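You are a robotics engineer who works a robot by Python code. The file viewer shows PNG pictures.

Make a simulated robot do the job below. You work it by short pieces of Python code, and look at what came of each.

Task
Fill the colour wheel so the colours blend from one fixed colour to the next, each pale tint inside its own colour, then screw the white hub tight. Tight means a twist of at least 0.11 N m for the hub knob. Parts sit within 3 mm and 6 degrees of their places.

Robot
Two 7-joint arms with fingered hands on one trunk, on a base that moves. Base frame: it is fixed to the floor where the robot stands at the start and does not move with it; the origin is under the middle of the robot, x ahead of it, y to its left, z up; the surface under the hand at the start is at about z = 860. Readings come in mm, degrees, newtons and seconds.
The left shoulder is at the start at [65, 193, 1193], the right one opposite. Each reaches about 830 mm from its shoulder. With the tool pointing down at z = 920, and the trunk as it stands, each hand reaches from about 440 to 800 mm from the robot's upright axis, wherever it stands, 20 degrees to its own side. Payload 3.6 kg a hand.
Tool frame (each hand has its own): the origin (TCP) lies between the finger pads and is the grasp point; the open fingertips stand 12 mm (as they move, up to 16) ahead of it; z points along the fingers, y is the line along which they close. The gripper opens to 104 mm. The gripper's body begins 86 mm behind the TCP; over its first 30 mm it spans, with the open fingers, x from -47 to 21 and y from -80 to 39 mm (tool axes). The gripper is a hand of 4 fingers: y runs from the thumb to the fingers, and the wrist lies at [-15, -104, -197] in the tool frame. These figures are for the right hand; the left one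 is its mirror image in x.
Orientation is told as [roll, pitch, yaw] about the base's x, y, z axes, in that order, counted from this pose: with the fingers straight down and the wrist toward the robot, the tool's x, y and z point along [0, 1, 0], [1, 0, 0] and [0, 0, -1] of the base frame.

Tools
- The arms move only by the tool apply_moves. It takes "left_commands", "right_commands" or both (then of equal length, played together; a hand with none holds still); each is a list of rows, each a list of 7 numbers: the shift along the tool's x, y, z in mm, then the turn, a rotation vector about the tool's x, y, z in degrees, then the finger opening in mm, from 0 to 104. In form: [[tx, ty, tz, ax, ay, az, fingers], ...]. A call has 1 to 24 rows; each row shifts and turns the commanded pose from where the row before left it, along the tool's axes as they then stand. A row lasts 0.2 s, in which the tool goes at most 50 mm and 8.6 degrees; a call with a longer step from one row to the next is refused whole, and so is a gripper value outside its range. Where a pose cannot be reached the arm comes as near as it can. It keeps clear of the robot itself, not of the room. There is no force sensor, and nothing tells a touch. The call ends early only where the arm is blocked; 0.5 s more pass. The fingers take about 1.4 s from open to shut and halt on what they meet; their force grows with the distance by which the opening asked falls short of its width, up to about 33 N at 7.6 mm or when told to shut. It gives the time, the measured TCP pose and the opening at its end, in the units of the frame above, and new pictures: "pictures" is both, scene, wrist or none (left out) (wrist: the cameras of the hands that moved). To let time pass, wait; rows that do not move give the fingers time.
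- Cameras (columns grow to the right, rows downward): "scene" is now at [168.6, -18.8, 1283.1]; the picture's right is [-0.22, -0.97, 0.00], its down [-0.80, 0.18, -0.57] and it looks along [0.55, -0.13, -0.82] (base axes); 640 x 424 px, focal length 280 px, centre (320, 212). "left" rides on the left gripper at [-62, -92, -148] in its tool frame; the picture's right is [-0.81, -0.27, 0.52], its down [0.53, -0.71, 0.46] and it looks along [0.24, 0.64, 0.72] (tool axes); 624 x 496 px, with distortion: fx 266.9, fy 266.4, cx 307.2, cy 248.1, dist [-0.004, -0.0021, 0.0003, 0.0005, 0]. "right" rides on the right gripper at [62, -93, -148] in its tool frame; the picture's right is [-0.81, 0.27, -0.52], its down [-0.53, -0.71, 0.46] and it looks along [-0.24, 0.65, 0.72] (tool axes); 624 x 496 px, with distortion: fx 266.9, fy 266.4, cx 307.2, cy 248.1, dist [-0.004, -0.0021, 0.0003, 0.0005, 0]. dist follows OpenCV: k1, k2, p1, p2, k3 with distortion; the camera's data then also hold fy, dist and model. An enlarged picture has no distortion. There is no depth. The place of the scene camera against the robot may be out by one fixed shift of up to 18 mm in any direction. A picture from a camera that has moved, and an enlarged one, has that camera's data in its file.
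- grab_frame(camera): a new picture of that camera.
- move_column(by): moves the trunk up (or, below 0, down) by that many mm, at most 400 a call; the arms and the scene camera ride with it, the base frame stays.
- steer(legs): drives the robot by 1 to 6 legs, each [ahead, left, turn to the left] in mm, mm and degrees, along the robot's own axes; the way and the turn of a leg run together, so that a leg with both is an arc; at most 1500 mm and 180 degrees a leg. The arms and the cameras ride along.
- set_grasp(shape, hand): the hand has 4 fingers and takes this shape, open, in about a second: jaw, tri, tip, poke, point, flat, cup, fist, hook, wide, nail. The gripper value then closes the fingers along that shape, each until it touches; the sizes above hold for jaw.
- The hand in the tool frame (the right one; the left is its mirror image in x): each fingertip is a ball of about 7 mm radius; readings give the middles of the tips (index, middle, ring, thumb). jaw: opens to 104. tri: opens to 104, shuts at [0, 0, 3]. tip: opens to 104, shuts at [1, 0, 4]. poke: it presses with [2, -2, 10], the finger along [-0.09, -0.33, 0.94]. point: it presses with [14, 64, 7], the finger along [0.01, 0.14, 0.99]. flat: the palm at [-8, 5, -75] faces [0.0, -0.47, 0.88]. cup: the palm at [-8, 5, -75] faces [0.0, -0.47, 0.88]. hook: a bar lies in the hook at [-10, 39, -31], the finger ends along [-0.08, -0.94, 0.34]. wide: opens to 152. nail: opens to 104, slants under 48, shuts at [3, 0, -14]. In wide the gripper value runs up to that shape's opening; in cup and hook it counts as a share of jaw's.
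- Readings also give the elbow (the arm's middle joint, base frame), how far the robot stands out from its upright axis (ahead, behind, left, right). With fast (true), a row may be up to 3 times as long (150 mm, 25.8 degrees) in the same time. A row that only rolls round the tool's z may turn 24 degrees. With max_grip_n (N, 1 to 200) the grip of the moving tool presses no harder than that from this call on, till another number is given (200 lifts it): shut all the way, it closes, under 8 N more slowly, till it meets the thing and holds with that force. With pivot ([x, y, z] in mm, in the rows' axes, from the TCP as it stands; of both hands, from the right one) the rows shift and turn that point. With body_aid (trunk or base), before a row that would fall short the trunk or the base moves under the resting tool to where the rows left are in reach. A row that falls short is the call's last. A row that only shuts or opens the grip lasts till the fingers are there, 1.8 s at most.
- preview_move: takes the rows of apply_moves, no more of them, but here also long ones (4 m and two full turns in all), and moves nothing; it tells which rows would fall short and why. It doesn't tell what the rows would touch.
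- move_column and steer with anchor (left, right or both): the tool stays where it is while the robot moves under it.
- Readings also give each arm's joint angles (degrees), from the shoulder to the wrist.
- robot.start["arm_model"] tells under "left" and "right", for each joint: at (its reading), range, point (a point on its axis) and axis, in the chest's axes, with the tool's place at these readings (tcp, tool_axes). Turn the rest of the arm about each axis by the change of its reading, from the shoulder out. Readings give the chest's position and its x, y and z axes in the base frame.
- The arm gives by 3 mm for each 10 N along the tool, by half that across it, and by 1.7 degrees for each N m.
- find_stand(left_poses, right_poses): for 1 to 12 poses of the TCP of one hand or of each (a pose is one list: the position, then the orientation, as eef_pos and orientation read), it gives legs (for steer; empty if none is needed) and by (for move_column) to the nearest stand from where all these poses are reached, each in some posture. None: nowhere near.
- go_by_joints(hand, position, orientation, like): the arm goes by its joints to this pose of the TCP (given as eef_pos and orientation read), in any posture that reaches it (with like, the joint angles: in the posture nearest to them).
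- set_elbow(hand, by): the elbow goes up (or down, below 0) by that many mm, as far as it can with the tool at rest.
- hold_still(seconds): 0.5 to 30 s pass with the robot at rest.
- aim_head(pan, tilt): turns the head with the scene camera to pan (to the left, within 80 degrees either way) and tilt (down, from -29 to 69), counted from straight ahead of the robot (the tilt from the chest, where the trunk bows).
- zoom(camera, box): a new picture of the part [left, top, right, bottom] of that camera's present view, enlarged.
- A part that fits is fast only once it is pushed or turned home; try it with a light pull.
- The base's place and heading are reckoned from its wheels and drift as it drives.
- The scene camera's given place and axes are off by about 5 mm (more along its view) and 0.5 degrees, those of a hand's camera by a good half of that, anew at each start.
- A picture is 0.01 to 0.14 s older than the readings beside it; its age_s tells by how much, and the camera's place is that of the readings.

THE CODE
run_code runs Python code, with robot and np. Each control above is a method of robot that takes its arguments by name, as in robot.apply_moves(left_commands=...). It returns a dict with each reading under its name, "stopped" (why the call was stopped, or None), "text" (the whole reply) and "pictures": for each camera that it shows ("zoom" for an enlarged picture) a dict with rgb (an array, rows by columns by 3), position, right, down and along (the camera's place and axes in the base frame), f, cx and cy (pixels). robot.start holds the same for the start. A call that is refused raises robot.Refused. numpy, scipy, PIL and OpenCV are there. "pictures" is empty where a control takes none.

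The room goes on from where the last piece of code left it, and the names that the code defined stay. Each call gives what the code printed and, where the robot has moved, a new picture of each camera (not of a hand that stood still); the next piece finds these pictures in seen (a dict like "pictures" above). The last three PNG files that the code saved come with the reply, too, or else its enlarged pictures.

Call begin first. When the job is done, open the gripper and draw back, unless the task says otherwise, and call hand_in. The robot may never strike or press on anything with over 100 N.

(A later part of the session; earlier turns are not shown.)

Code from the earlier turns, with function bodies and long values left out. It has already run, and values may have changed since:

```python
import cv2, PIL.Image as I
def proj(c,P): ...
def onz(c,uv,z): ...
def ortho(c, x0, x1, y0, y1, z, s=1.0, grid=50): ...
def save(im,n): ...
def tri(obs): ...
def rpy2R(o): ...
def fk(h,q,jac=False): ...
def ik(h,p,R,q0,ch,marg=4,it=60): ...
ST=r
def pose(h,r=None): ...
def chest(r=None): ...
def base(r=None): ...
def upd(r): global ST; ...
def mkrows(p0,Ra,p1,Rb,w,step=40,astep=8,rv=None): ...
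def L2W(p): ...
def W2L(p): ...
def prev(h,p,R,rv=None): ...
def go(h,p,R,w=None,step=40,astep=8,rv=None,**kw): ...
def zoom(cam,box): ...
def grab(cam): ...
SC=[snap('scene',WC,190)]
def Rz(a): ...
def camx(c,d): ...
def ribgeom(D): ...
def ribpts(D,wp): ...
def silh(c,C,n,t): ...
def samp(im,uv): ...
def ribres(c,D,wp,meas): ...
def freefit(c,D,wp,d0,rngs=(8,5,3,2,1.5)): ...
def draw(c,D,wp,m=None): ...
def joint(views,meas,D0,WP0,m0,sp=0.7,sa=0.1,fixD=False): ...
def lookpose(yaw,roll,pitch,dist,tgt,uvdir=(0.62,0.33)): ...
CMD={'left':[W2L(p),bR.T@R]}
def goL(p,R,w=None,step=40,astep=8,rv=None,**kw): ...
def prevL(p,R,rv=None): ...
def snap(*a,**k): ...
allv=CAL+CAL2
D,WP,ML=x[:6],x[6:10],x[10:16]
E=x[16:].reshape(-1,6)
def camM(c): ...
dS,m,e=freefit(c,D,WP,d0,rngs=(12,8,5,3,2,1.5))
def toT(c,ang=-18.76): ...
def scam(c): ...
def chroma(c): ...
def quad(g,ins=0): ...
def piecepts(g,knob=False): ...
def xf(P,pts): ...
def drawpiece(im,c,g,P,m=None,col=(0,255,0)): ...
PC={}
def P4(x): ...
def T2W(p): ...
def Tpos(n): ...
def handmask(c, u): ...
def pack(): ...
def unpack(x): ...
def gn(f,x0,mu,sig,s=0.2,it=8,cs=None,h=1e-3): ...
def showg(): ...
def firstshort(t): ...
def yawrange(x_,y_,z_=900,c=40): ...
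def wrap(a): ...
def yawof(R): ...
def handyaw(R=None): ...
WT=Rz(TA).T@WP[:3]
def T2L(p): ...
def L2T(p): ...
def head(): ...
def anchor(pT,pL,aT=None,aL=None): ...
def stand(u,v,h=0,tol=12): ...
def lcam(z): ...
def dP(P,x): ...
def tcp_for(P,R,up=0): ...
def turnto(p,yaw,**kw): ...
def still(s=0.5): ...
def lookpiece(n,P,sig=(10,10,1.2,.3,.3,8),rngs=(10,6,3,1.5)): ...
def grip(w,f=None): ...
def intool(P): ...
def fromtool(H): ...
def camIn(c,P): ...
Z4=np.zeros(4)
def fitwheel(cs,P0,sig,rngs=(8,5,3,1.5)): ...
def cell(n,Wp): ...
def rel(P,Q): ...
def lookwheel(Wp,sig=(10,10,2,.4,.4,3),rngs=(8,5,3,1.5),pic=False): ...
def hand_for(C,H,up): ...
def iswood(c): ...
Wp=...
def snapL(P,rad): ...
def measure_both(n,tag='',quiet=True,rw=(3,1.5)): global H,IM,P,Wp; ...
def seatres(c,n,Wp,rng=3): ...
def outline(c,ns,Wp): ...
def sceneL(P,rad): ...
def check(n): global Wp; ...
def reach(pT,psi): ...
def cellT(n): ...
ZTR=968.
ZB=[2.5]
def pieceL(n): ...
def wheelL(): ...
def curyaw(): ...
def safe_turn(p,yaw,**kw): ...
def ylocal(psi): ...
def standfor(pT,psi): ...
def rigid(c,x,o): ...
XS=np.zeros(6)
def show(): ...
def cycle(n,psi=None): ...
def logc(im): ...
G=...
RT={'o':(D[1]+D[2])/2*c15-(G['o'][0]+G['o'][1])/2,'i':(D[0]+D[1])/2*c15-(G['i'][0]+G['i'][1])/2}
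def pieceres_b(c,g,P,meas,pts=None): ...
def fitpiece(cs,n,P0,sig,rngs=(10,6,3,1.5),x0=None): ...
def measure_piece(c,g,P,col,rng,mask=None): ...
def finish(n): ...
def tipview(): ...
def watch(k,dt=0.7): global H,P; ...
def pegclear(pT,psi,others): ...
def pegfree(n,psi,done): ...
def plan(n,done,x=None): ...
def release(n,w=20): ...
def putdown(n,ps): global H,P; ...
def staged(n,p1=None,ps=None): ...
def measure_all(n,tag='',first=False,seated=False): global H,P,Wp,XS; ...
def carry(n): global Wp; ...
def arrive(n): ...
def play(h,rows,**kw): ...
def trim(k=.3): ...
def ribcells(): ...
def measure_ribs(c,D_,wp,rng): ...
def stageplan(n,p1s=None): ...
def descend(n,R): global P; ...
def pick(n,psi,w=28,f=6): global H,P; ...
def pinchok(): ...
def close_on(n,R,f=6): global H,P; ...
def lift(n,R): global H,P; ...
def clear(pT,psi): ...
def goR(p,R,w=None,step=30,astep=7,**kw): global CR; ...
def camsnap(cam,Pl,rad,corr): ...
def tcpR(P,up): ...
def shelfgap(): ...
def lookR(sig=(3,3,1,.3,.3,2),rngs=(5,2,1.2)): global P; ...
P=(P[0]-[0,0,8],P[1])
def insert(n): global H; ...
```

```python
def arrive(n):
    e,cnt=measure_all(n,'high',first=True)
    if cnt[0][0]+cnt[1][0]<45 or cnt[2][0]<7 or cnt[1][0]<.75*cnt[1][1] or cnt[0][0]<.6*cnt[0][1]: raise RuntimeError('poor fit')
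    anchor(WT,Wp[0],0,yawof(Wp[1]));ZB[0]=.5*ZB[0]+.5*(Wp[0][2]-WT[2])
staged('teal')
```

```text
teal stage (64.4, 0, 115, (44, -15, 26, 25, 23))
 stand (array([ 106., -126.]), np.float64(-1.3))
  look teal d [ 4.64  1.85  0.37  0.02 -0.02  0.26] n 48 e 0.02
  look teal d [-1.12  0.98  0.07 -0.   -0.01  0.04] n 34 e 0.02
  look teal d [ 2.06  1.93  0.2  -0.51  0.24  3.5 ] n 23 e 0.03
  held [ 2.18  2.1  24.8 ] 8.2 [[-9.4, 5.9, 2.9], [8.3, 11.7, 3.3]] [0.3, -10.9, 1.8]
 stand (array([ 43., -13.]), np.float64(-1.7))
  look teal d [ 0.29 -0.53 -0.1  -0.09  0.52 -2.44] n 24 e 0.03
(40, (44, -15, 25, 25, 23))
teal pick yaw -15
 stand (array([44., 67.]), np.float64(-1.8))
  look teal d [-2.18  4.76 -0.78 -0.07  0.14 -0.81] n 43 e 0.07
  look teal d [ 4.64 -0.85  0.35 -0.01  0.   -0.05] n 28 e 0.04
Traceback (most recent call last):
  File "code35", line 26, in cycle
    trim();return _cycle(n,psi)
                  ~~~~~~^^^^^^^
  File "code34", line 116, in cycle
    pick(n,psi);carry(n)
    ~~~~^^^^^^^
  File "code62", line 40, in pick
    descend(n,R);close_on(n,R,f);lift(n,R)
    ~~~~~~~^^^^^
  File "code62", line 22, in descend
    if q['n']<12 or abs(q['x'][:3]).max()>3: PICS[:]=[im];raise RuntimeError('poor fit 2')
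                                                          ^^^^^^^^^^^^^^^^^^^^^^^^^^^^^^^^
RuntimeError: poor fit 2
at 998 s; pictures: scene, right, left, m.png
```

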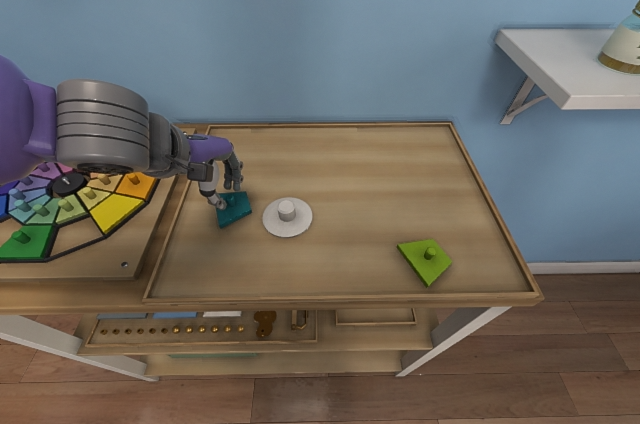

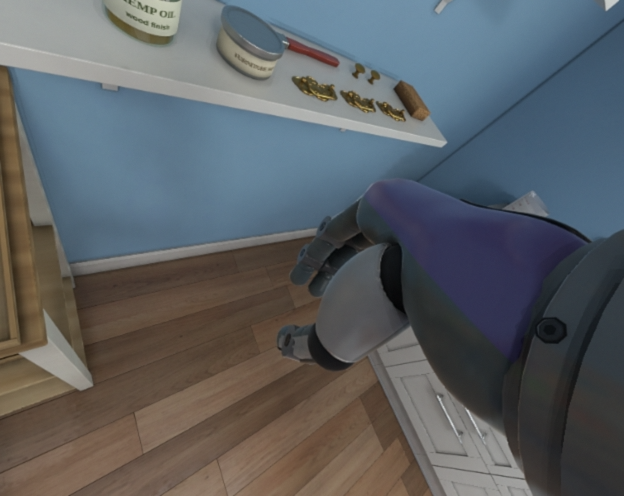

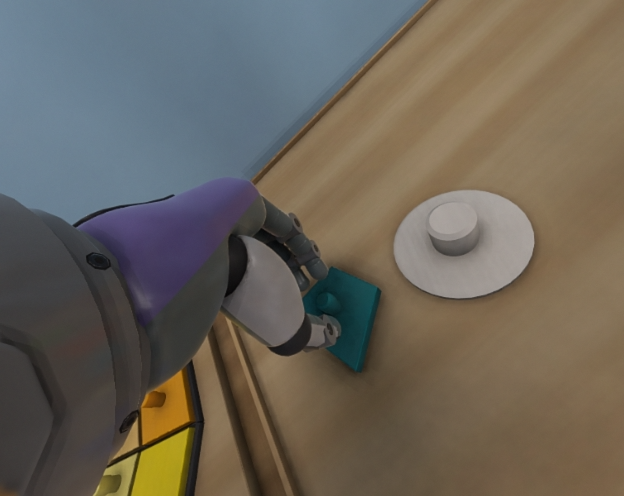

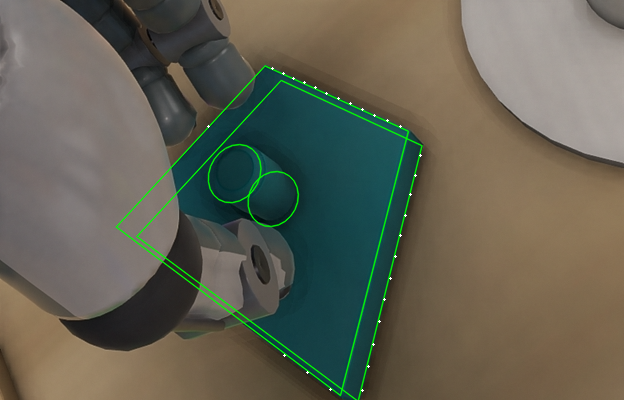

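```python
n='teal';R=CMD['left'][1];still()
P,q,im=lookpiece(n,P,sig=(3,3,.8,.2,.2,1),rngs=(5,2,1.2));anchor(PC[n]['x'][:3],P[0])
try:
    descend(n,R);close_on(n,R);lift(n,R)
    p0=CMD['left'][0];goL([p0[0],p0[1],ZTR],R)
    carry(n)
except Exception: show();raise
finish(n)
```

```text
look teal d [-0.14  0.27  0.2  -0.01  0.    0.  ] n 29 e 0.02
  look teal d [ 1.17 -0.76  0.15 -0.01  0.    0.03] n 32 e 0.03
  look teal d [ 1.14 -0.43  0.1   0.18  0.48 -0.29] n 25 e 0.02
  held [ 0.14  1.2  24.9 ] 4.7 [[-8.4, 9.9, 4.8], [7.4, 10.9, 4.1]] [0.9, -10.9, 2.8]
 place yaw 28 reach 68 pegs 23
 stand (array([-30., 385.]), np.float64(-1.6))
  high err [ 9.3 -3.1 40.5 -0.1 -0.7  2.8] [(39, 39), (72, 74), (25, 25), (40, 40)] H [ 0.1  1.1 24.6] dyaw 2.0 ('W', array([ 5.7, -8.7,  1.8, -0.6]), 'S', array([ 1.4, -4.2, -0.2]))
  hover err [-1.6  0.8 17.2 -0.3  0.2  0.1] [(35, 35), (65, 66), (25, 25), (40, 40)] H [ 0.   1.2 24.5] dyaw -0.1 
  hover err [ 0.3  0.4 12.6 -0.1 -0.2  0.1] [(33, 33), (66, 66), (25, 25), (40, 40)] H [ 0.1  1.  24.3] dyaw 0.0 
  up7.5 err [ 0.4  0.3  7.   0.   0.1 -0.6] [(31, 32), (64, 64), (13, 13), (16, 16)] H [-0.3  0.7 24.3] dyaw -0.7 
  up3.5 err [ 0.3 -0.   3.8 -0.   0.7 -0.3] [(31, 31), (63, 63), (13, 13), (16, 16)] H [-0.3  1.  24.2] dyaw -0.3 
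  up0 err [ 0.4  0.4  1.2 -0.1 -0.1  0. ] [(31, 31), (63, 63), (12, 12), (16, 16)] H [ 0.3  1.2 24.2] dyaw 0.1 
  opened 22.4
  seat teal hand {0: (-1.0, -1.1), 3: (-0.4, -0.4)} 38 scene {0: (-1.6, -1.6), 3: (-0.9, -0.8)} 65 [-2.11  3.96 -0.65]
at 1019 s; pictures: scene, right, left, m.png
```

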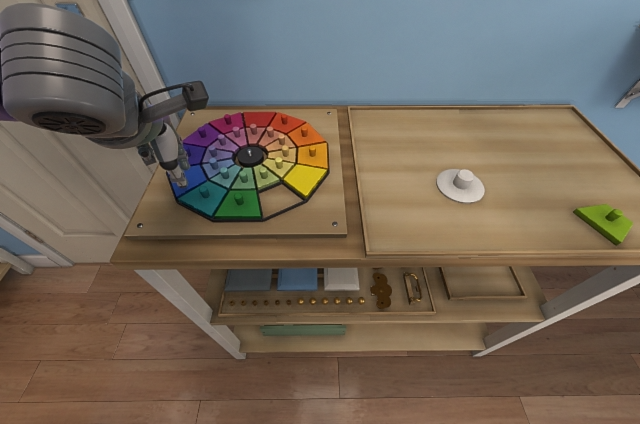

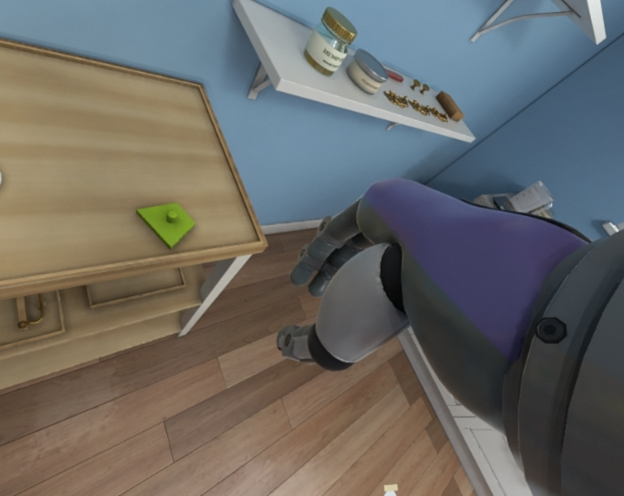

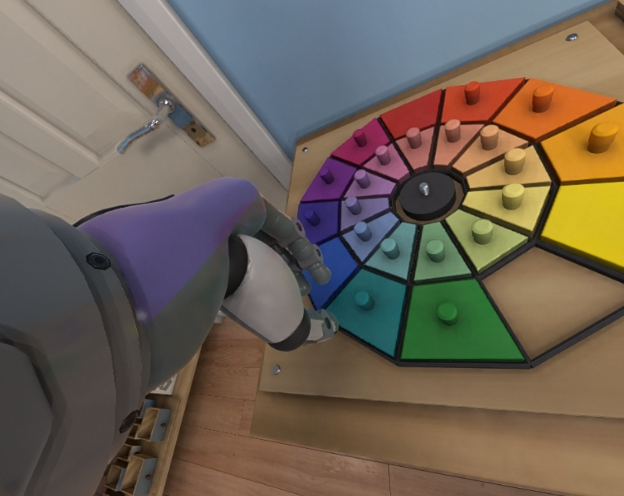

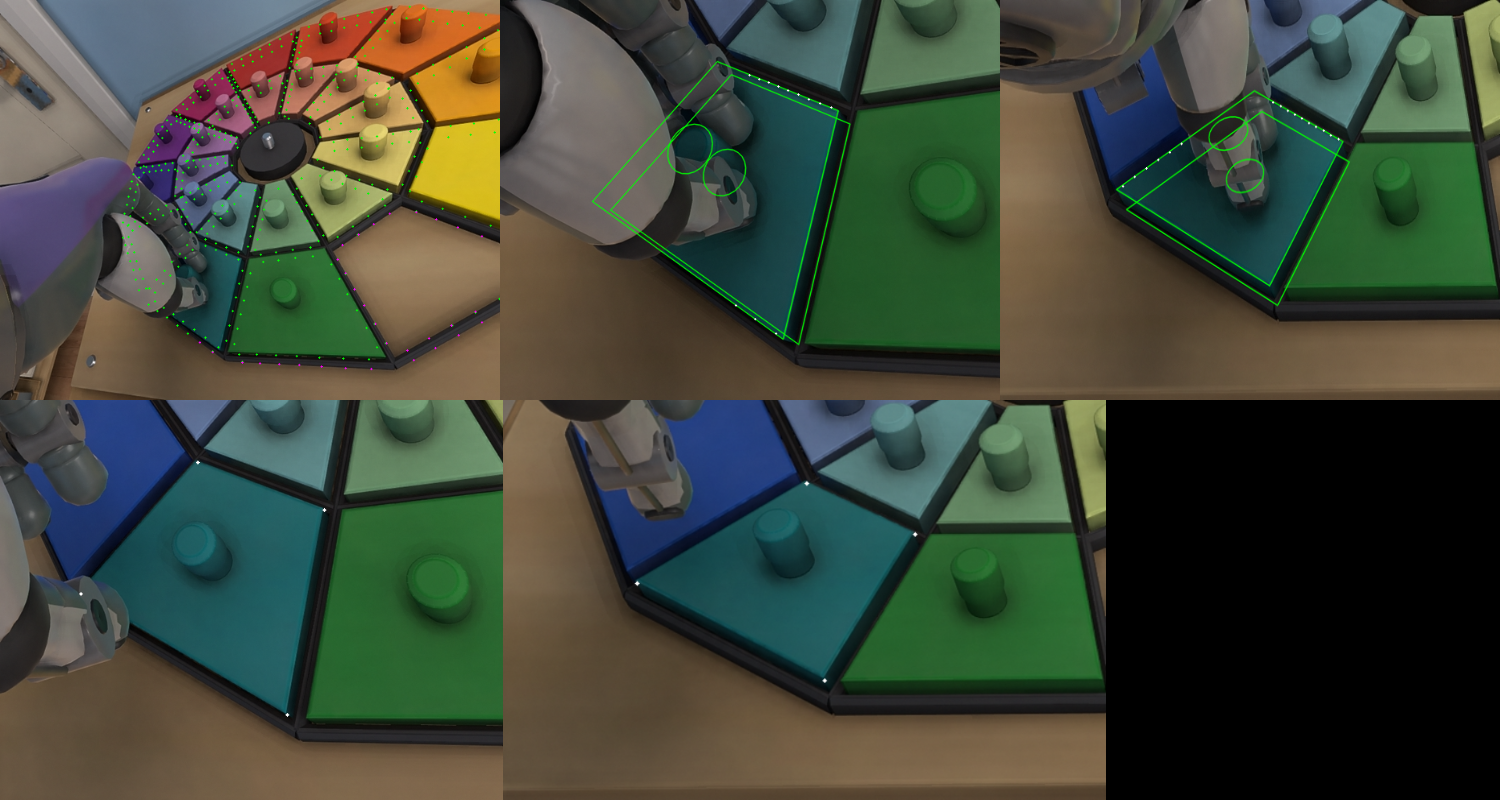

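```python
_stand=stand
def stand(*a,**k):
    r=_stand(*a,**k);still(1.0);return r
staged('lime')
```

```text
lime stage (66.8, 20, 75, (44, -15, 26, 25, 22))
 stand (array([ -69., -296.]), np.float64(-0.7))
  look lime d [-6.06 -0.53  0.64 -0.05  0.01  0.45] n 48 e 0.03
  look lime d [-0.06 -0.31  0.16 -0.01  0.01 -0.02] n 35 e 0.02
  look lime d [0.78 1.1  0.19 0.07 0.05 0.16] n 28 e 0.02
  held [ 1.05  1.12 24.81] 6.0 [[-9.8, 8.3, 3.7], [9.1, 9.7, 4.2]] [0.6, -11.9, 3.0]
 stand (array([ 38., -17.]), np.float64(-0.9))
  look lime d [-1.1   0.18  0.11 -0.04  0.48  3.03] n 28 e 0.04
(37, (44, -15, 22, 25, 21))
lime pick yaw -15
 stand (array([33., 71.]), np.float64(-0.6))
  look lime d [-7.95  6.39  0.56  0.04  0.08  0.09] n 44 e 0.04
  look lime d [ 0.85  1.14  0.27  0.   -0.01 -0.05] n 34 e 0.03
  look lime d [1.56 0.16 0.17 0.83 0.51 4.31] n 25 e 0.04
  held [ 0.84  1.47 24.83] 3.2 [[-9.3, 7.6, 3.2], [10.1, 11.4, 4.8]] [-0.2, -10.4, 2.6]
 place yaw 19 reach 59 pegs 20
 stand (array([-18., 274.]), np.float64(-1.3))
  high err [ 10.1 -11.5  39.    0.2  -0.2  -2.2] [(42, 42), (52, 52), (24, 24), (37, 39)] H [ 0.3  1.8 25.1] dyaw -1.4 ('W', array([14.3, -4.7,  2. ,  0.1]), 'S', array([-0.2,  3.2,  0.9]))
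  hover err [ 0.7  1.1 17.1  0.   1.9  0. ] [(33, 33), (43, 43), (23, 23), (36, 39)] H [ 0.3  2.  24.5] dyaw -0.1 
  hover err [ 0.  -0.4 13.3  0.2  0.2  0.1] [(33, 33), (44, 44), (24, 24), (37, 39)] H [ 0.2  1.9 24.1] dyaw 0.0 
  up7.5 err [-0.2  0.1  7.6 -0.3 -0.2  0.1] [(32, 32), (44, 44), (13, 13), (27, 28)] H [ 0.1  1.7 24. ] dyaw -0.0 
  up3.5 err [-0.3  0.1  4.9 -0.4  0.2  0. ] [(32, 32), (43, 44), (13, 13), (23, 27)] H [ 0.   1.7 23.9] dyaw -0.1 
  up0 err [-0.2 -0.4  0.5 -0.3  0.1  0.2] [(31, 31), (43, 45), (13, 13), (27, 27)] H [ 0.3  2.1 24. ] dyaw 0.1 
  opened 23.9
  seat lime hand {0: (-0.7, -0.4), 2: (-0.0, 0.2), 3: (-0.8, -0.7)} 35 scene {0: (-1.2, -0.8), 2: (-0.6, -0.3), 3: (-2.8, -1.6)} 43 [ 0.85 -3.35  0.33]
at 1073 s; pictures: scene, right, left, m.png
```

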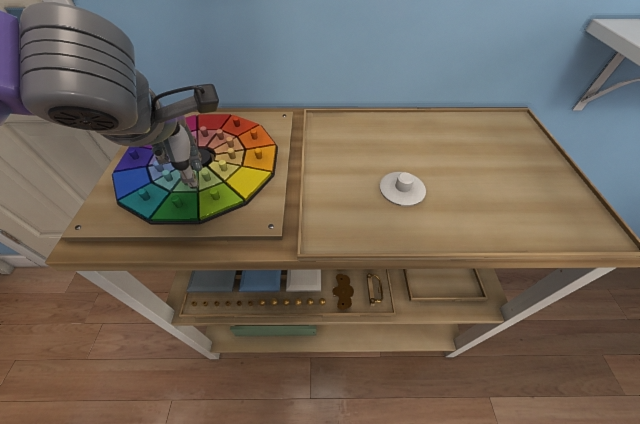

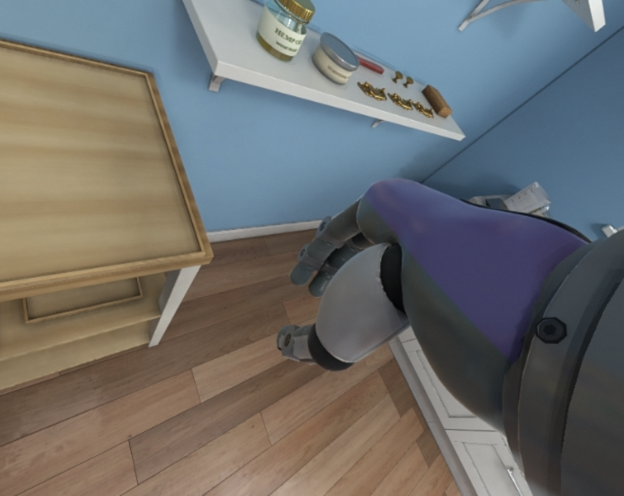

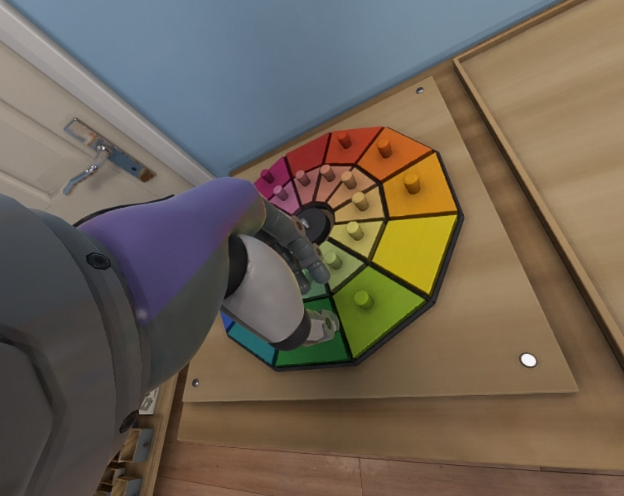

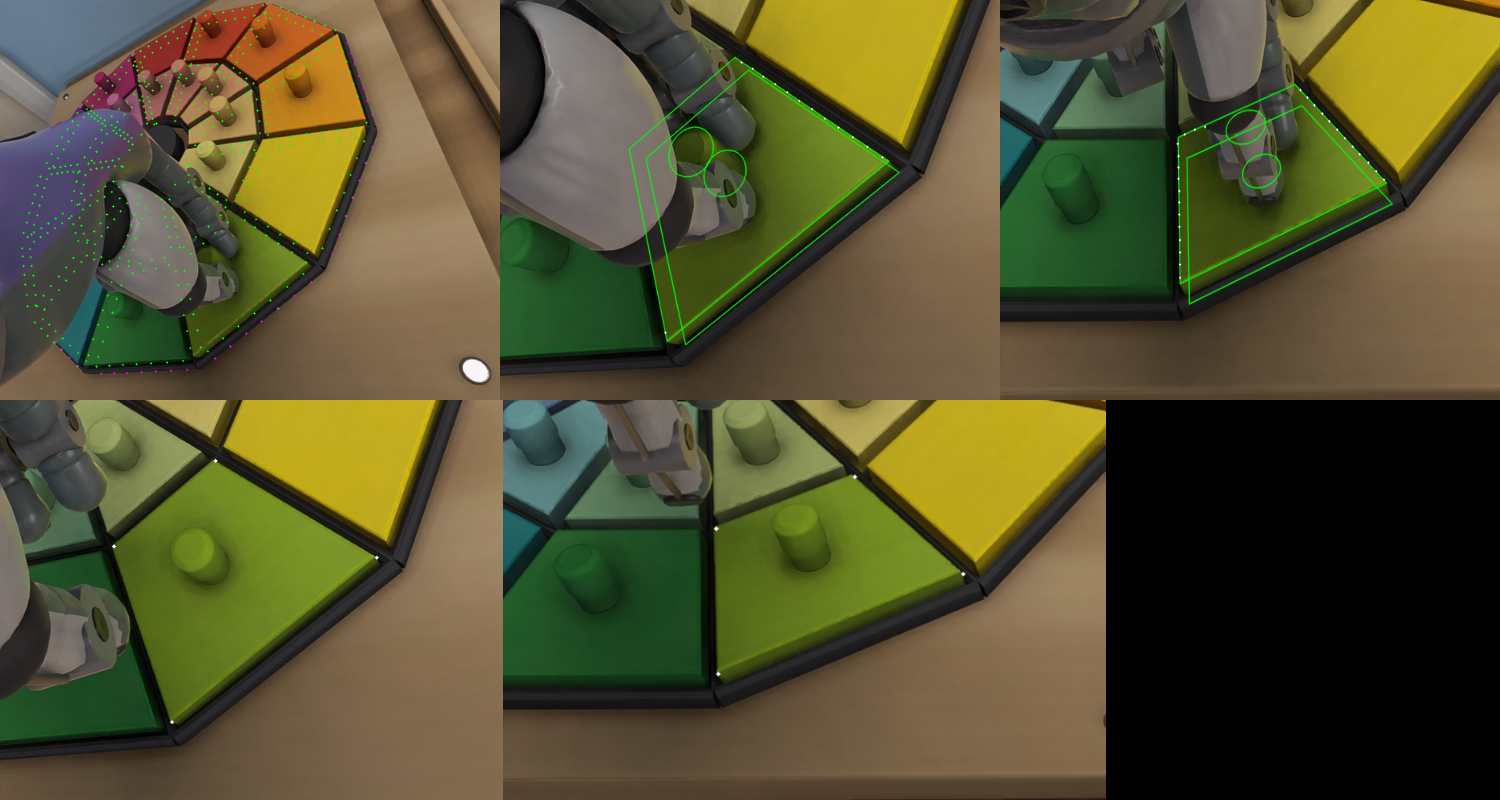

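```python
WP0=(WP[:3].copy(),Rz(WP[3]))
CW=[camIn(camx(z,ML+e),WP0) for z,e in zip(allv,E)]
def blob(c,p,rad=9):
    """centre of the non-wood blob near p (wheel frame), on the plane z=p[2]"""
    xs=np.arange(-rad,rad+.01,.25);Pp=np.stack(np.meshgrid(xs,xs,indexing='ij')+(np.zeros((len(xs),)*2),),-1)+p if False else np.stack([*np.meshgrid(xs,xs,indexing='ij'),np.zeros((len(xs),)*2)],-1)+p
    uv=proj(c,Pp);Hh,Wd=c['rgb'].shape[:2]
    if uv.min()<1 or uv[...,0].max()>Wd-1 or uv[...,1].max()>Hh-1:return None
    if handmask(c,uv[[0,0,-1,-1,len(xs)//2],[0,-1,0,-1,len(xs)//2]]).any():return None
    L_=logc(samp(c['rgb'].astype(np.float32),uv));bg=np.median(np.r_[L_[0],L_[-1],L_[:,0],L_[:,-1]],0)
    if np.linalg.norm(bg-[.22,.33])>.15:return None
    m=(np.linalg.norm(L_-bg,axis=2)>.17).astype(np.uint8)
    k,lab,st_,cen=cv2.connectedComponentsWithStats(m)
    if k<2:return None
    j=1+st_[1:,4].argmax();a=st_[j,4]/16
    if not 25<a<130 or lab[0].max()==j or lab[-1].max()==j or lab[:,0].max()==j or lab[:,-1].max()==j:return None
    ys_,xs_=np.nonzero(lab==j);hull=cv2.convexHull(np.c_[ys_,xs_].astype(np.int32));M=cv2.moments(hull)
    q=np.array([xs[0]+M['m10']/M['m00']*.25,xs[0]+M['m01']/M['m00']*.25,0])+p
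    return q,a
SCR=[]
for sx in (1,-1):
    for sy in (1,-1):
        o=[blob(c,np.array([sx*166.,sy*166,1]),12) for c in CW];o=[v for v in o if v]
        if o:print(sx,sy,len(o),np.mean([v[0] for v in o],0),np.std([v[0] for v in o],0),np.mean([v[1] for v in o]))
# side-on drawings of the boss and stud
ims=[]
for c in (CW[2],CW[9],camIn(camx(SC[0],dS),WP0)):
    d=c['position'][:2]/np.linalg.norm(c['position'][:2]);e=np.array([-d[1],d[0],0])
    Pp=np.arange(-35,35,.125)[None,:,None]*e+np.arange(45,-25,-.125)[:,None,None]*np.array([0,0,1.])
    im=samp(c['rgb'],proj(c,Pp))
    for z_ in range(0,45,5):cv2.line(im,(230,(45-z_)*8),(250,(45-z_)*8),(0,255,0),1);cv2.putText(im,str(z_),(205,(45-z_)*8+4),0,.4,(0,255,0))
    ims.append(im);print(c['position'])
save(np.hstack(ims),'stud.png')
p0=CMD['left'][0];goL([p0[0],p0[1],ZTR],CMD['left'][1]);print(stand(83,330))
Wp=wheelL();safe_turn(Wp[0]+[75,70,190],0);still()
cT_=snapL(Wp[0],175);save(cT_['rgb'],'top.png')
```

```text
1 1 4 [163.18 163.09   1.  ] [0.39 0.41 0.  ] 66.078125
-1 1 5 [-163.6   163.21    1.  ] [0.06 0.13 0.  ] 63.75
[-156.79   -9.34  256.54]
[-196.25   25.86  266.23]
[-402.61 -198.41  386.73]
(array([ 82., 327.]), np.float64(-1.5))
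at 1078 s; pictures: scene, right, left, stud.png, top.png
```

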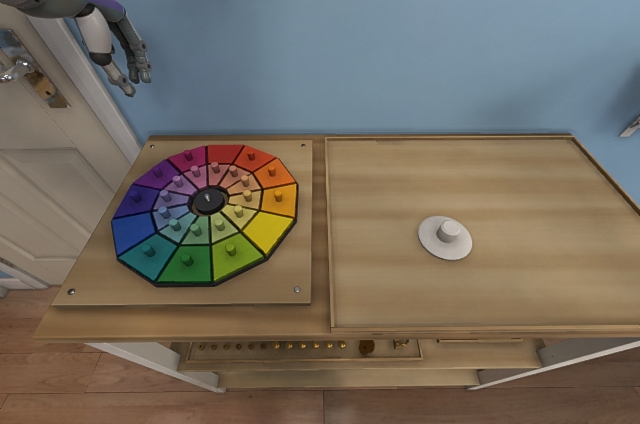

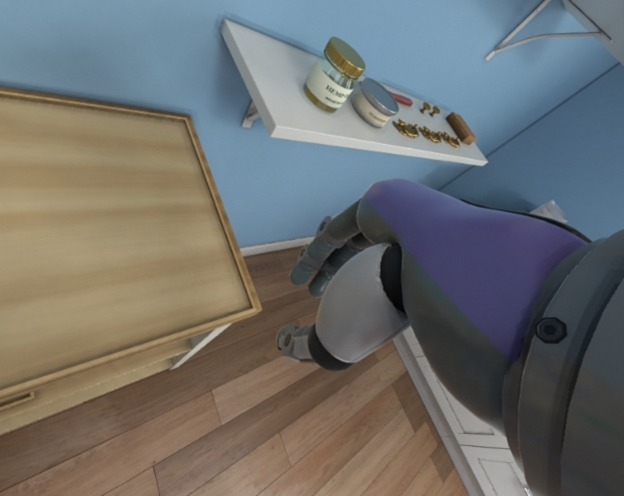

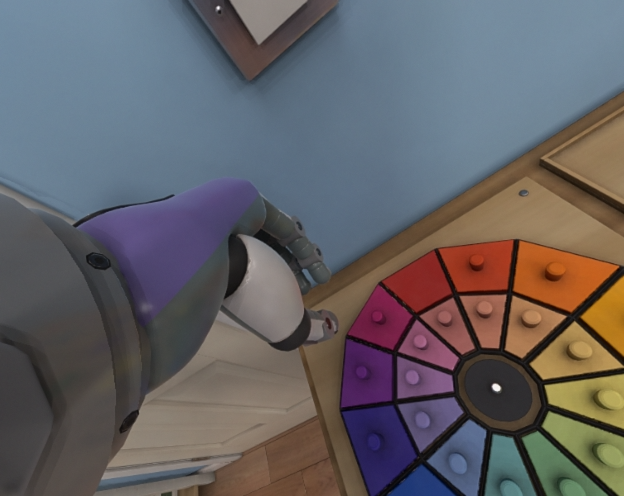

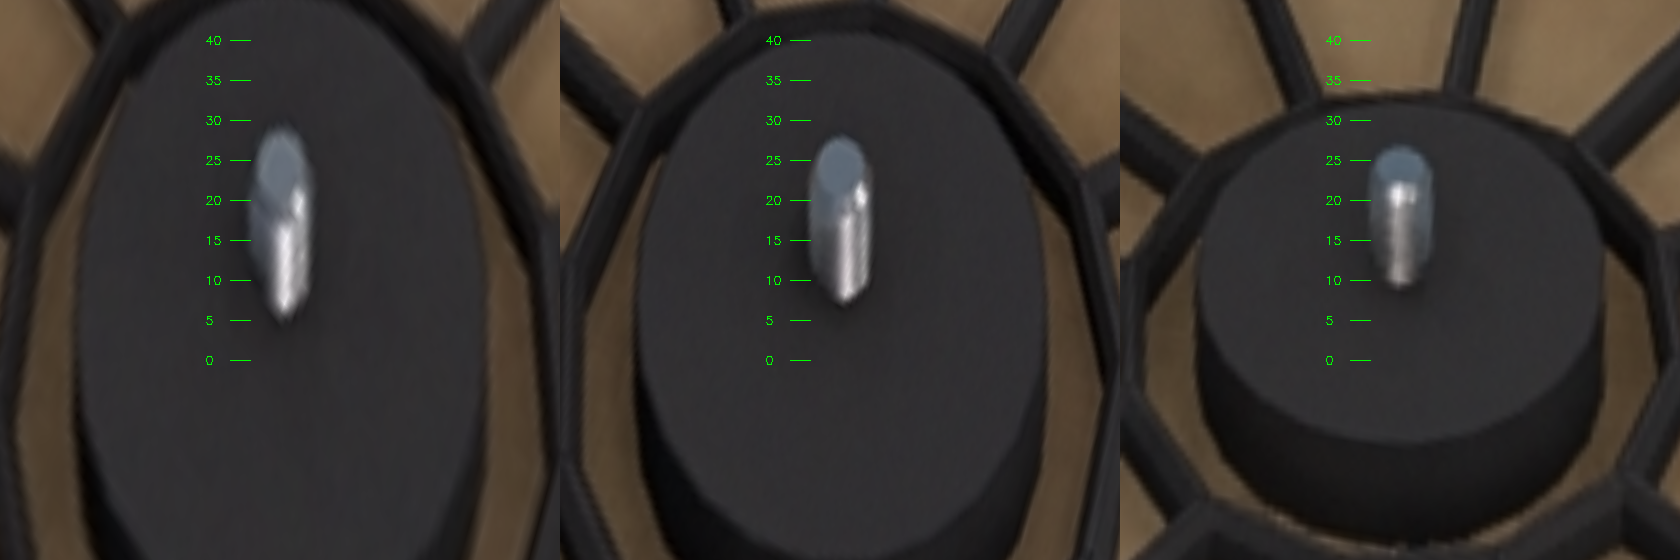

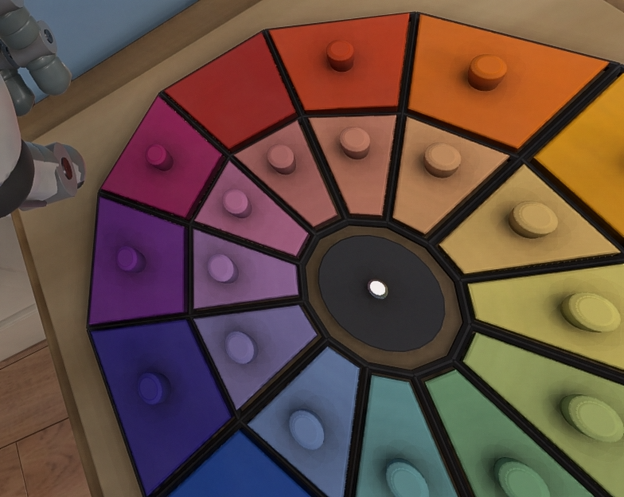

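```python
SCREWS=[np.array([sx*163.3,sy*163.3,1]) for sx in (1,-1) for sy in (1,-1)]
def screwmeas(cw,rad=11):
    out=[]
    for s in SCREWS:
        b=blob(cw,s,rad)
        if b: out.append((s,proj(cw,b[0])))
    return out
def screwres(cw,sm):
    return np.concatenate([(onz(cw,uv,1.)-s)[:2]*1.5 for s,uv in sm]) if sm else np.zeros(0)
def fitwheel2(cs,P0,sig,rngs=(8,5,3,1.5)):
    x=np.zeros(6)
    for rg in rngs:
        ms_=[];sm=[]
        for c in cs:
            cw=camIn(c,dP(P0,x));i,M=measure_ribs(cw,D,Z4,rg);k=~handmask(c,M) if len(i) else np.zeros(0,bool)
            ms_.append((i[k],M[k]));sm.append(screwmeas(cw,7+min(rg,10)))
        x,sd,r=gn(lambda y:np.concatenate([np.r_[ribres(camIn(c,dP(P0,y)),D,Z4,m),screwres(camIn(c,dP(P0,y)),s)] for c,m,s in zip(cs,ms_,sm)]),x,np.zeros(6),sig,s=0.3,cs=max(.4,rg/2))
    return dP(P0,x),dict(n=int((abs(r)<0.5).sum()),N=len(r),e=round(float(np.median(abs(r))),2),sd=sd,m=ms_,x=x,scr=[len(s) for s in sm])
def topview(c,Wq,z=10.3,s=3):
    cw=camIn(c,Wq);im=ortho(cw,-175,175,-175,175,z,s,grid=0).copy()
    for n_ in list(PC)+['R','Y','B']:
        kind,k=(PC[n_]['kind'],PC[n_]['k']) if n_ in PC else ('o',{'R':0,'Y':-4,'B':4}[n_])
        q=(np.c_[quad(G[kind]),np.zeros(4)]+[RT[kind],0,0])@Rz(30*k).T
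        cv2.polylines(im,[np.int32(np.c_[(175-q[:,1])*s-.5,(175-q[:,0])*s-.5]*16)],True,(255,255,255),1,cv2.LINE_AA,4)
    return im
safe_turn(Wp[0]+[-10,70,240],0);still()
c1=snapL(Wp[0],240);W1,q=fitwheel2([c1],Wp,(8,8,1.5,.3,.3,2));print({k:v for k,v in q.items() if k!='m'})
Wp=W1;anchor(WT,Wp[0],0,yawof(Wp[1]))
c2=snapL(Wp[0],170);save(topview(c2,Wp),'top.png')
```

```text
{'n': 34, 'N': 34, 'e': 0.04, 'sd': array([0.14, 0.19, 0.36, 0.25, 0.27, 0.14]), 'x': array([2.02, 0.08, 0.96, 0.22, 0.03, 0.1 ]), 'scr': [0]}
at 1080 s; pictures: scene, left, top.png
```

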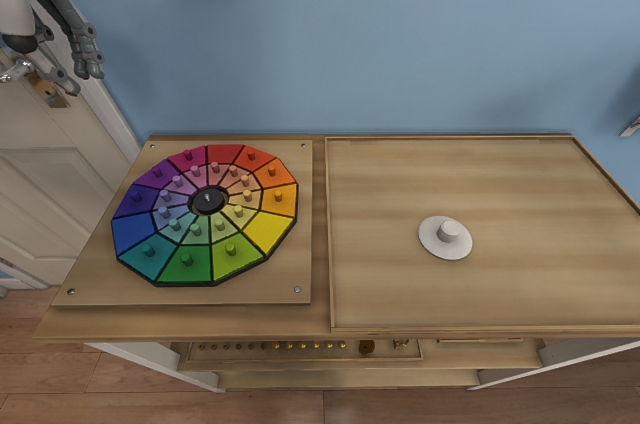

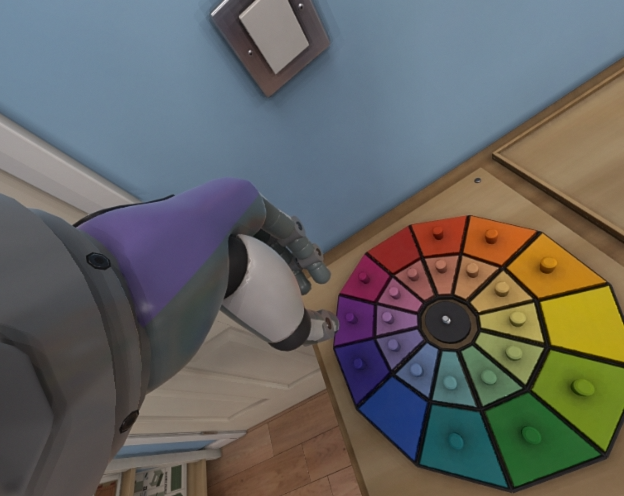

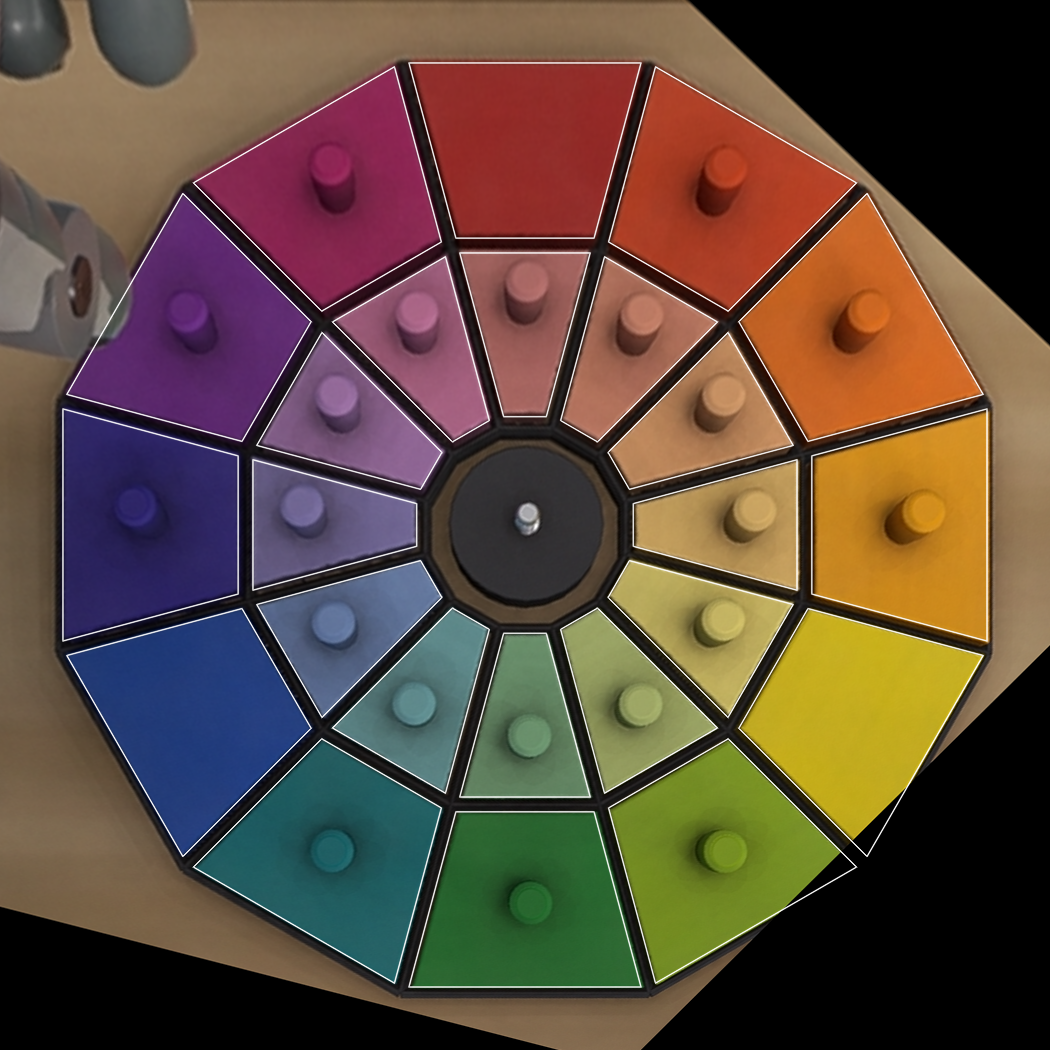

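```python
HT=np.array([512.,98,866.4])
safe_turn([505,180,ZTR+20],20)
print(stand(*standfor(HT,20)))
HV=[]
for off,yaw in (([-20,40,130],20),([-90,60,90],20),([40,50,150],0),([-20,10,110],70)):
    Ph=T2L(HT)+[0,0,ZB[0]];safe_turn(Ph+off,yaw);still();HV.append(snapL(Ph+[0,0,10],65))
HS=rigid(sceneL(Ph+[0,0,10],55),XS,Ph)
save(np.vstack([np.hstack([v['rgb'][:494] for v in HV[:2]]),np.hstack([HV[2]['rgb'][:494],cv2.resize(HS['rgb'],(624,494))])]),'m.png')
```

```text
(array([  2., -72.]), np.float64(-1.7))
at 1094 s; pictures: scene, right, left, m.png
```

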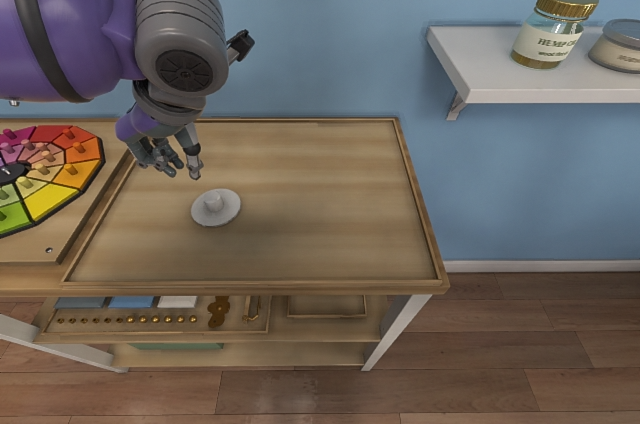

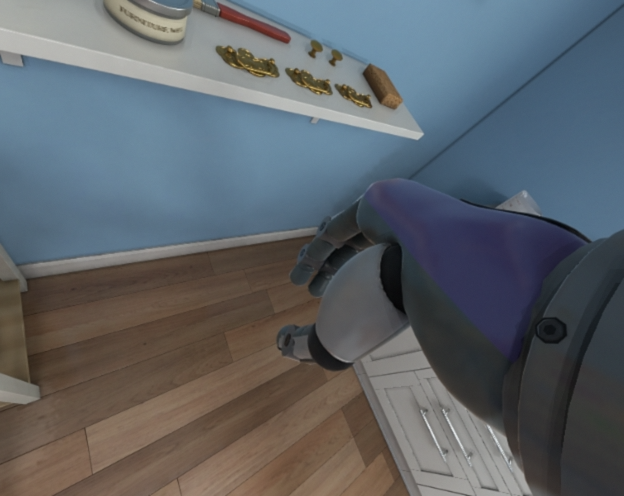

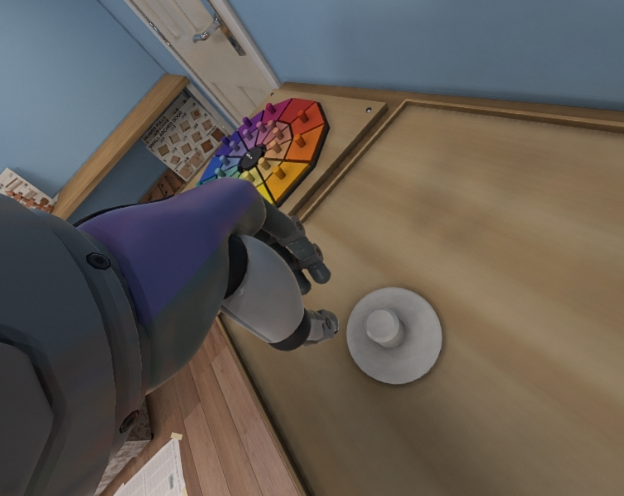

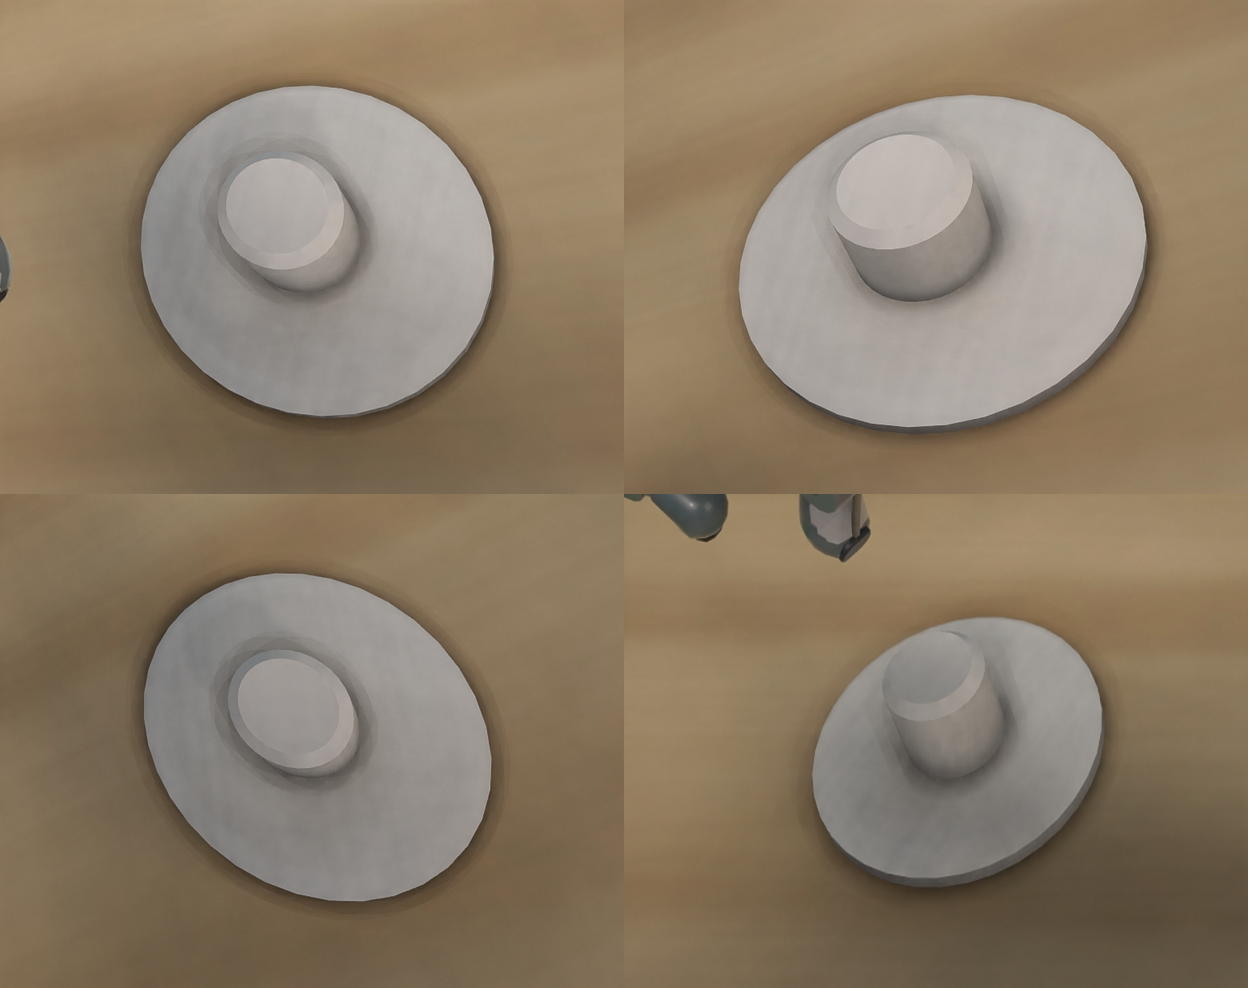

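```python
NA=72;ANG=np.linspace(0,2*np.pi,NA,endpoint=False);EN=np.c_[np.cos(ANG),np.sin(ANG),0*ANG];ET=np.c_[-np.sin(ANG),np.cos(ANG),0*ANG]
def circ(P,r,z): 
    p,R=P;return ((EN*r+[0,0,z])@R.T+p)[:,None],EN@R.T,ET@R.T
def measure_disc(c,P,r,z,rng):
    C,n_,t=circ(P,r,z);u,N,sc,j=silh(c,C,n_,t);Hh,Wd=c['rgb'].shape[:2];im=c['rgb'].astype(np.float32)
    ok=(u[:,0]>8)&(u[:,0]<Wd-8)&(u[:,1]>8)&(u[:,1]<Hh-8)&~handmask(c,u)
    s=np.linspace(-1,1,121);L=np.clip(rng*sc,2,90)+4;u=np.clip(u,-2000,2000)
    pr=samp(im,u[:,None]+N[:,None]*(s[None]*L[:,None])[...,None]);LC=logc(pr);LU=pr.sum(2)+15
    idx=[];M=[]
    for i in np.where(ok)[0]:
        d=max(1,int(round(2/(L[i]/60))))
        white=(np.linalg.norm(LC[i,:-2*d]-[.02,0],axis=1)<.13)&(LU[i,:-2*d]>170)
        g=(np.linalg.norm(LC[i,:-2*d]-LC[i,2*d:],axis=1)+abs(np.log(LU[i,:-2*d]/LU[i,2*d:])))*white
        if g.max()<.14:continue
        k=np.argmax(g>max(.12,.4*g.max()));k=k+g[k:k+2*d+1].argmax()
        seg=pr[i,k:k+2*d+1]@(pr[i,k+2*d]-pr[i,k]);mid=(seg[0]+seg[-1])/2;m=max(1,np.argmax(seg>=mid))
        x=k+m-1+(mid-seg[m-1])/(seg[m]-seg[m-1]+1e-9);v=u[i]+N[i]*(x/60-1)*L[i]
        if handmask(c,v[None])[0]:continue
        idx.append(i);M.append(v)
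    return np.array(idx,int),np.array(M).reshape(-1,2)
def discres(c,P,r,z,m):
    if len(m[0])==0:return np.zeros(0)
    C,n_,t=circ(P,r,z);u,N,sc,j=silh(c,C[m[0]],n_[m[0]],t[m[0]]);return ((u-m[1])*N).sum(1)/np.maximum(sc,.5)
def drawhub(c,P,m=None,rings=None):
    im=c['rgb'].copy()
    for r_,z_ in rings or RINGS:
        uv=proj(c,circ(P,r_,z_)[0][:,0])-.5
        for v in uv[::2]:
            if abs(v).max()<3000:cv2.circle(im,(int(round(v[0])),int(round(v[1]))),1,(0,200,0),-1)
    if m is not None:
        for v in m[1]:cv2.circle(im,(int(v[0]),int(v[1])),1,(255,0,0),-1)
    return im
x=np.r_[Ph+[0,0,4],43,np.zeros(12)];x0=x.copy();I3=np.eye(3)
for rg in (14,8,4,1.5):
    ms_=[measure_disc(c,(x[:3]+x[4+3*i:7+3*i],I3),x[3],0,rg) for i,c in enumerate(HV)]
    x,sd,r=gn(lambda y:np.concatenate([discres(c,(y[:3]+y[4+3*i:7+3*i],I3),y[3],0,m) for i,(c,m) in enumerate(zip(HV,ms_))]),x,x0,[15,15,2,5]+[.8]*12,s=.3,cs=max(.3,rg/2))
print(x,sd[:4],np.median(abs(r)),[len(m[0]) for m in ms_],Ph)
RD=x[3];TD=4.
PH=(x[:3]-[0,0,TD],I3)
for c_,uvs in ((0,0),):
    p,e=tri([(HV[0],(277,207)),(HV[1],(897-624,183)),(HV[2],(289,708-494))]);print('knob top',p-PH[0],e)
RINGS=[(RD,0),(RD,TD),(14,TD),(14,TD+20),(12,TD+22)]
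save(np.hstack([drawhub(HV[i],(PH[0]+x[4+3*i:7+3*i],I3),ms_[i])[:494] for i in (0,1,3)]),'m.png')
```

```text
[499.58 181.2  870.4   43.54   0.58  -0.16  -0.12  -0.2    0.09   0.11  -0.88  -0.11  -0.32   0.49   0.17   0.42] [0.51 0.44 1.23 0.2 ] 0.07547121462610504 [72, 72, 72, 72] [504.4  185.7  865.83]
knob top [-0.93 -0.59 33.69] [array([0.2, 3.6]), array([-1.2, -0.7]), array([-0.4, -3. ])]
at 1094 s; pictures: m.png
```

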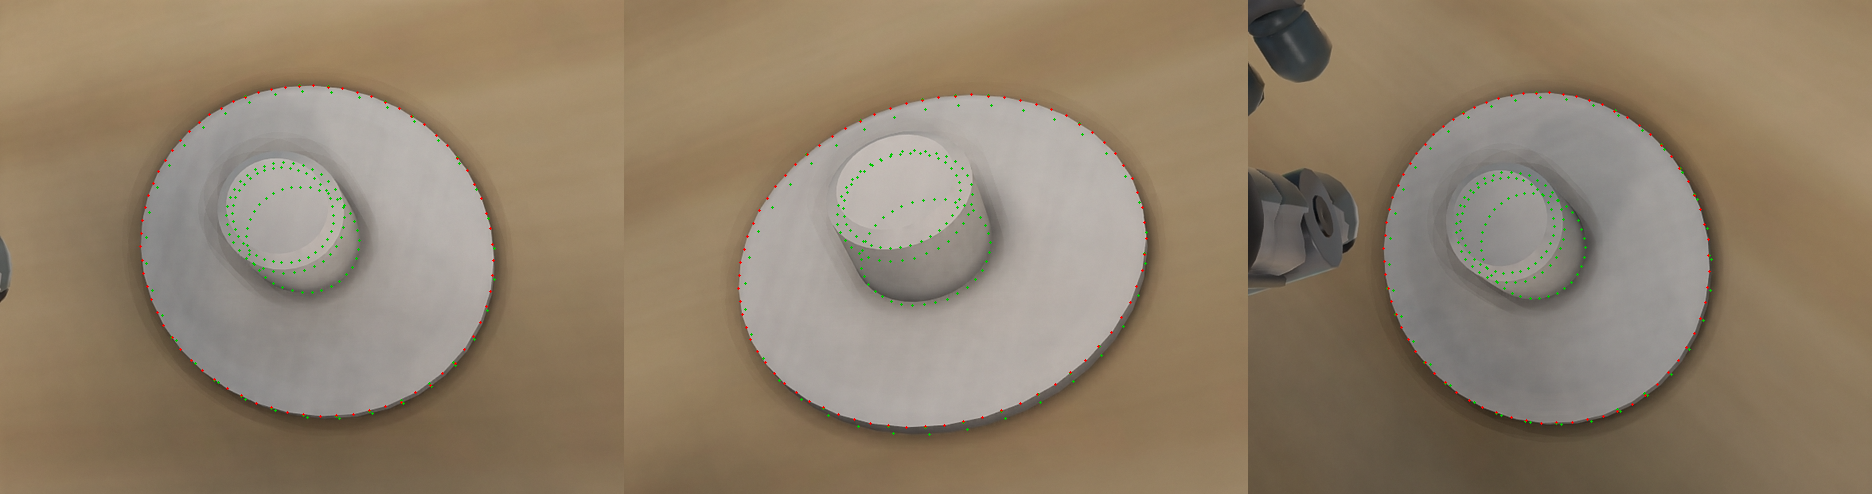

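```python
RINGS=[(RD,TD),(14,TD),(14,30),(12,32.5)]
HT[:2]=L2T(PH[0])[:2]
def fithub(cs,P0,sig,rngs):
    x=np.zeros(6)
    for rg in rngs:
        ms_=[measure_disc(c,dP(P0,x),RD,TD,rg) for c in cs]
        x,sd,r=gn(lambda y:np.concatenate([discres(c,dP(P0,y),RD,TD,m) for c,m in zip(cs,ms_)]),x,np.zeros(6),np.r_[sig,.01],s=.3,cs=max(.3,rg/2.5))
    return dP(P0,x),dict(x=x,n=int((abs(r)<.4).sum()),N=len(r),m=ms_,sd=sd)
def lookhub(P,sig,rngs):
    c=snapL(P[0]+[0,0,5],62);P1,q=fithub([c],P,sig,rngs);print('  hub',q['x'],q['n'],q['N'],q['sd'][:5]);return P1,q,drawhub(c,P1,q['m'][0])[:494]
GHH=21.
R=rpy2R([0,0,40]);P=PH
def tcph(P,R,up): return P[0]+[0,0,GHH+up]-R@np.array([0,.5,3.5])
safe_turn(tcph(P,R,60),40,w=46);still()
goL(tcph(P,R,26),R,step=15)
P,q,im1=lookhub(P,(3,3,.7,.2,.2),(5,2,1))
goL(tcph(P,R,0),R,step=10)
P,q,im2=lookhub(P,(2,2,.6,.2,.2),(4,2,1))
goL(tcph(P,R,0),R)
H=intool(P);grip(0,7);still();print(ST['left_width'],ST['left_fingertips'])
goL(CMD['left'][0]+[0,0,10],R,step=5);still()
P,q,im3=lookhub(fromtool(H),(2,2,.7,2,2),(6,3,1));H=intool(P);print(H[0],ST['left_width'],ST['left_fingertips'])
save(np.hstack([im1,im2,im3]),'m.png')
```

```text
hub [ 0.52 -0.99 -0.77 -0.04 -0.02  0.  ] 42 50 [0.09 0.13 0.27 0.18 0.18]
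  hub [-0.21  0.17 -0.69 -0.05  0.01  0.  ] 37 43 [0.1  0.14 0.31 0.19 0.18]
23.4 [[-8.1, 17.3, 4.3], [7.5, 18.7, 4.1], [24.8, -6.3, -61.0], [0.3, -20.4, 2.3]]
  hub [-2.07  0.17 -0.04  2.24 -0.89 -0.  ] 43 43 [0.09 0.2  0.33 0.7  0.41]
[ 1.46 -0.98 24.54] 23.5 [[-9.3, 16.6, 3.7], [9.0, 19.0, 4.7], [25.6, -4.4, -66.5], [-0.4, -19.3, 2.8]]
at 1102 s; pictures: scene, left, m.png
```

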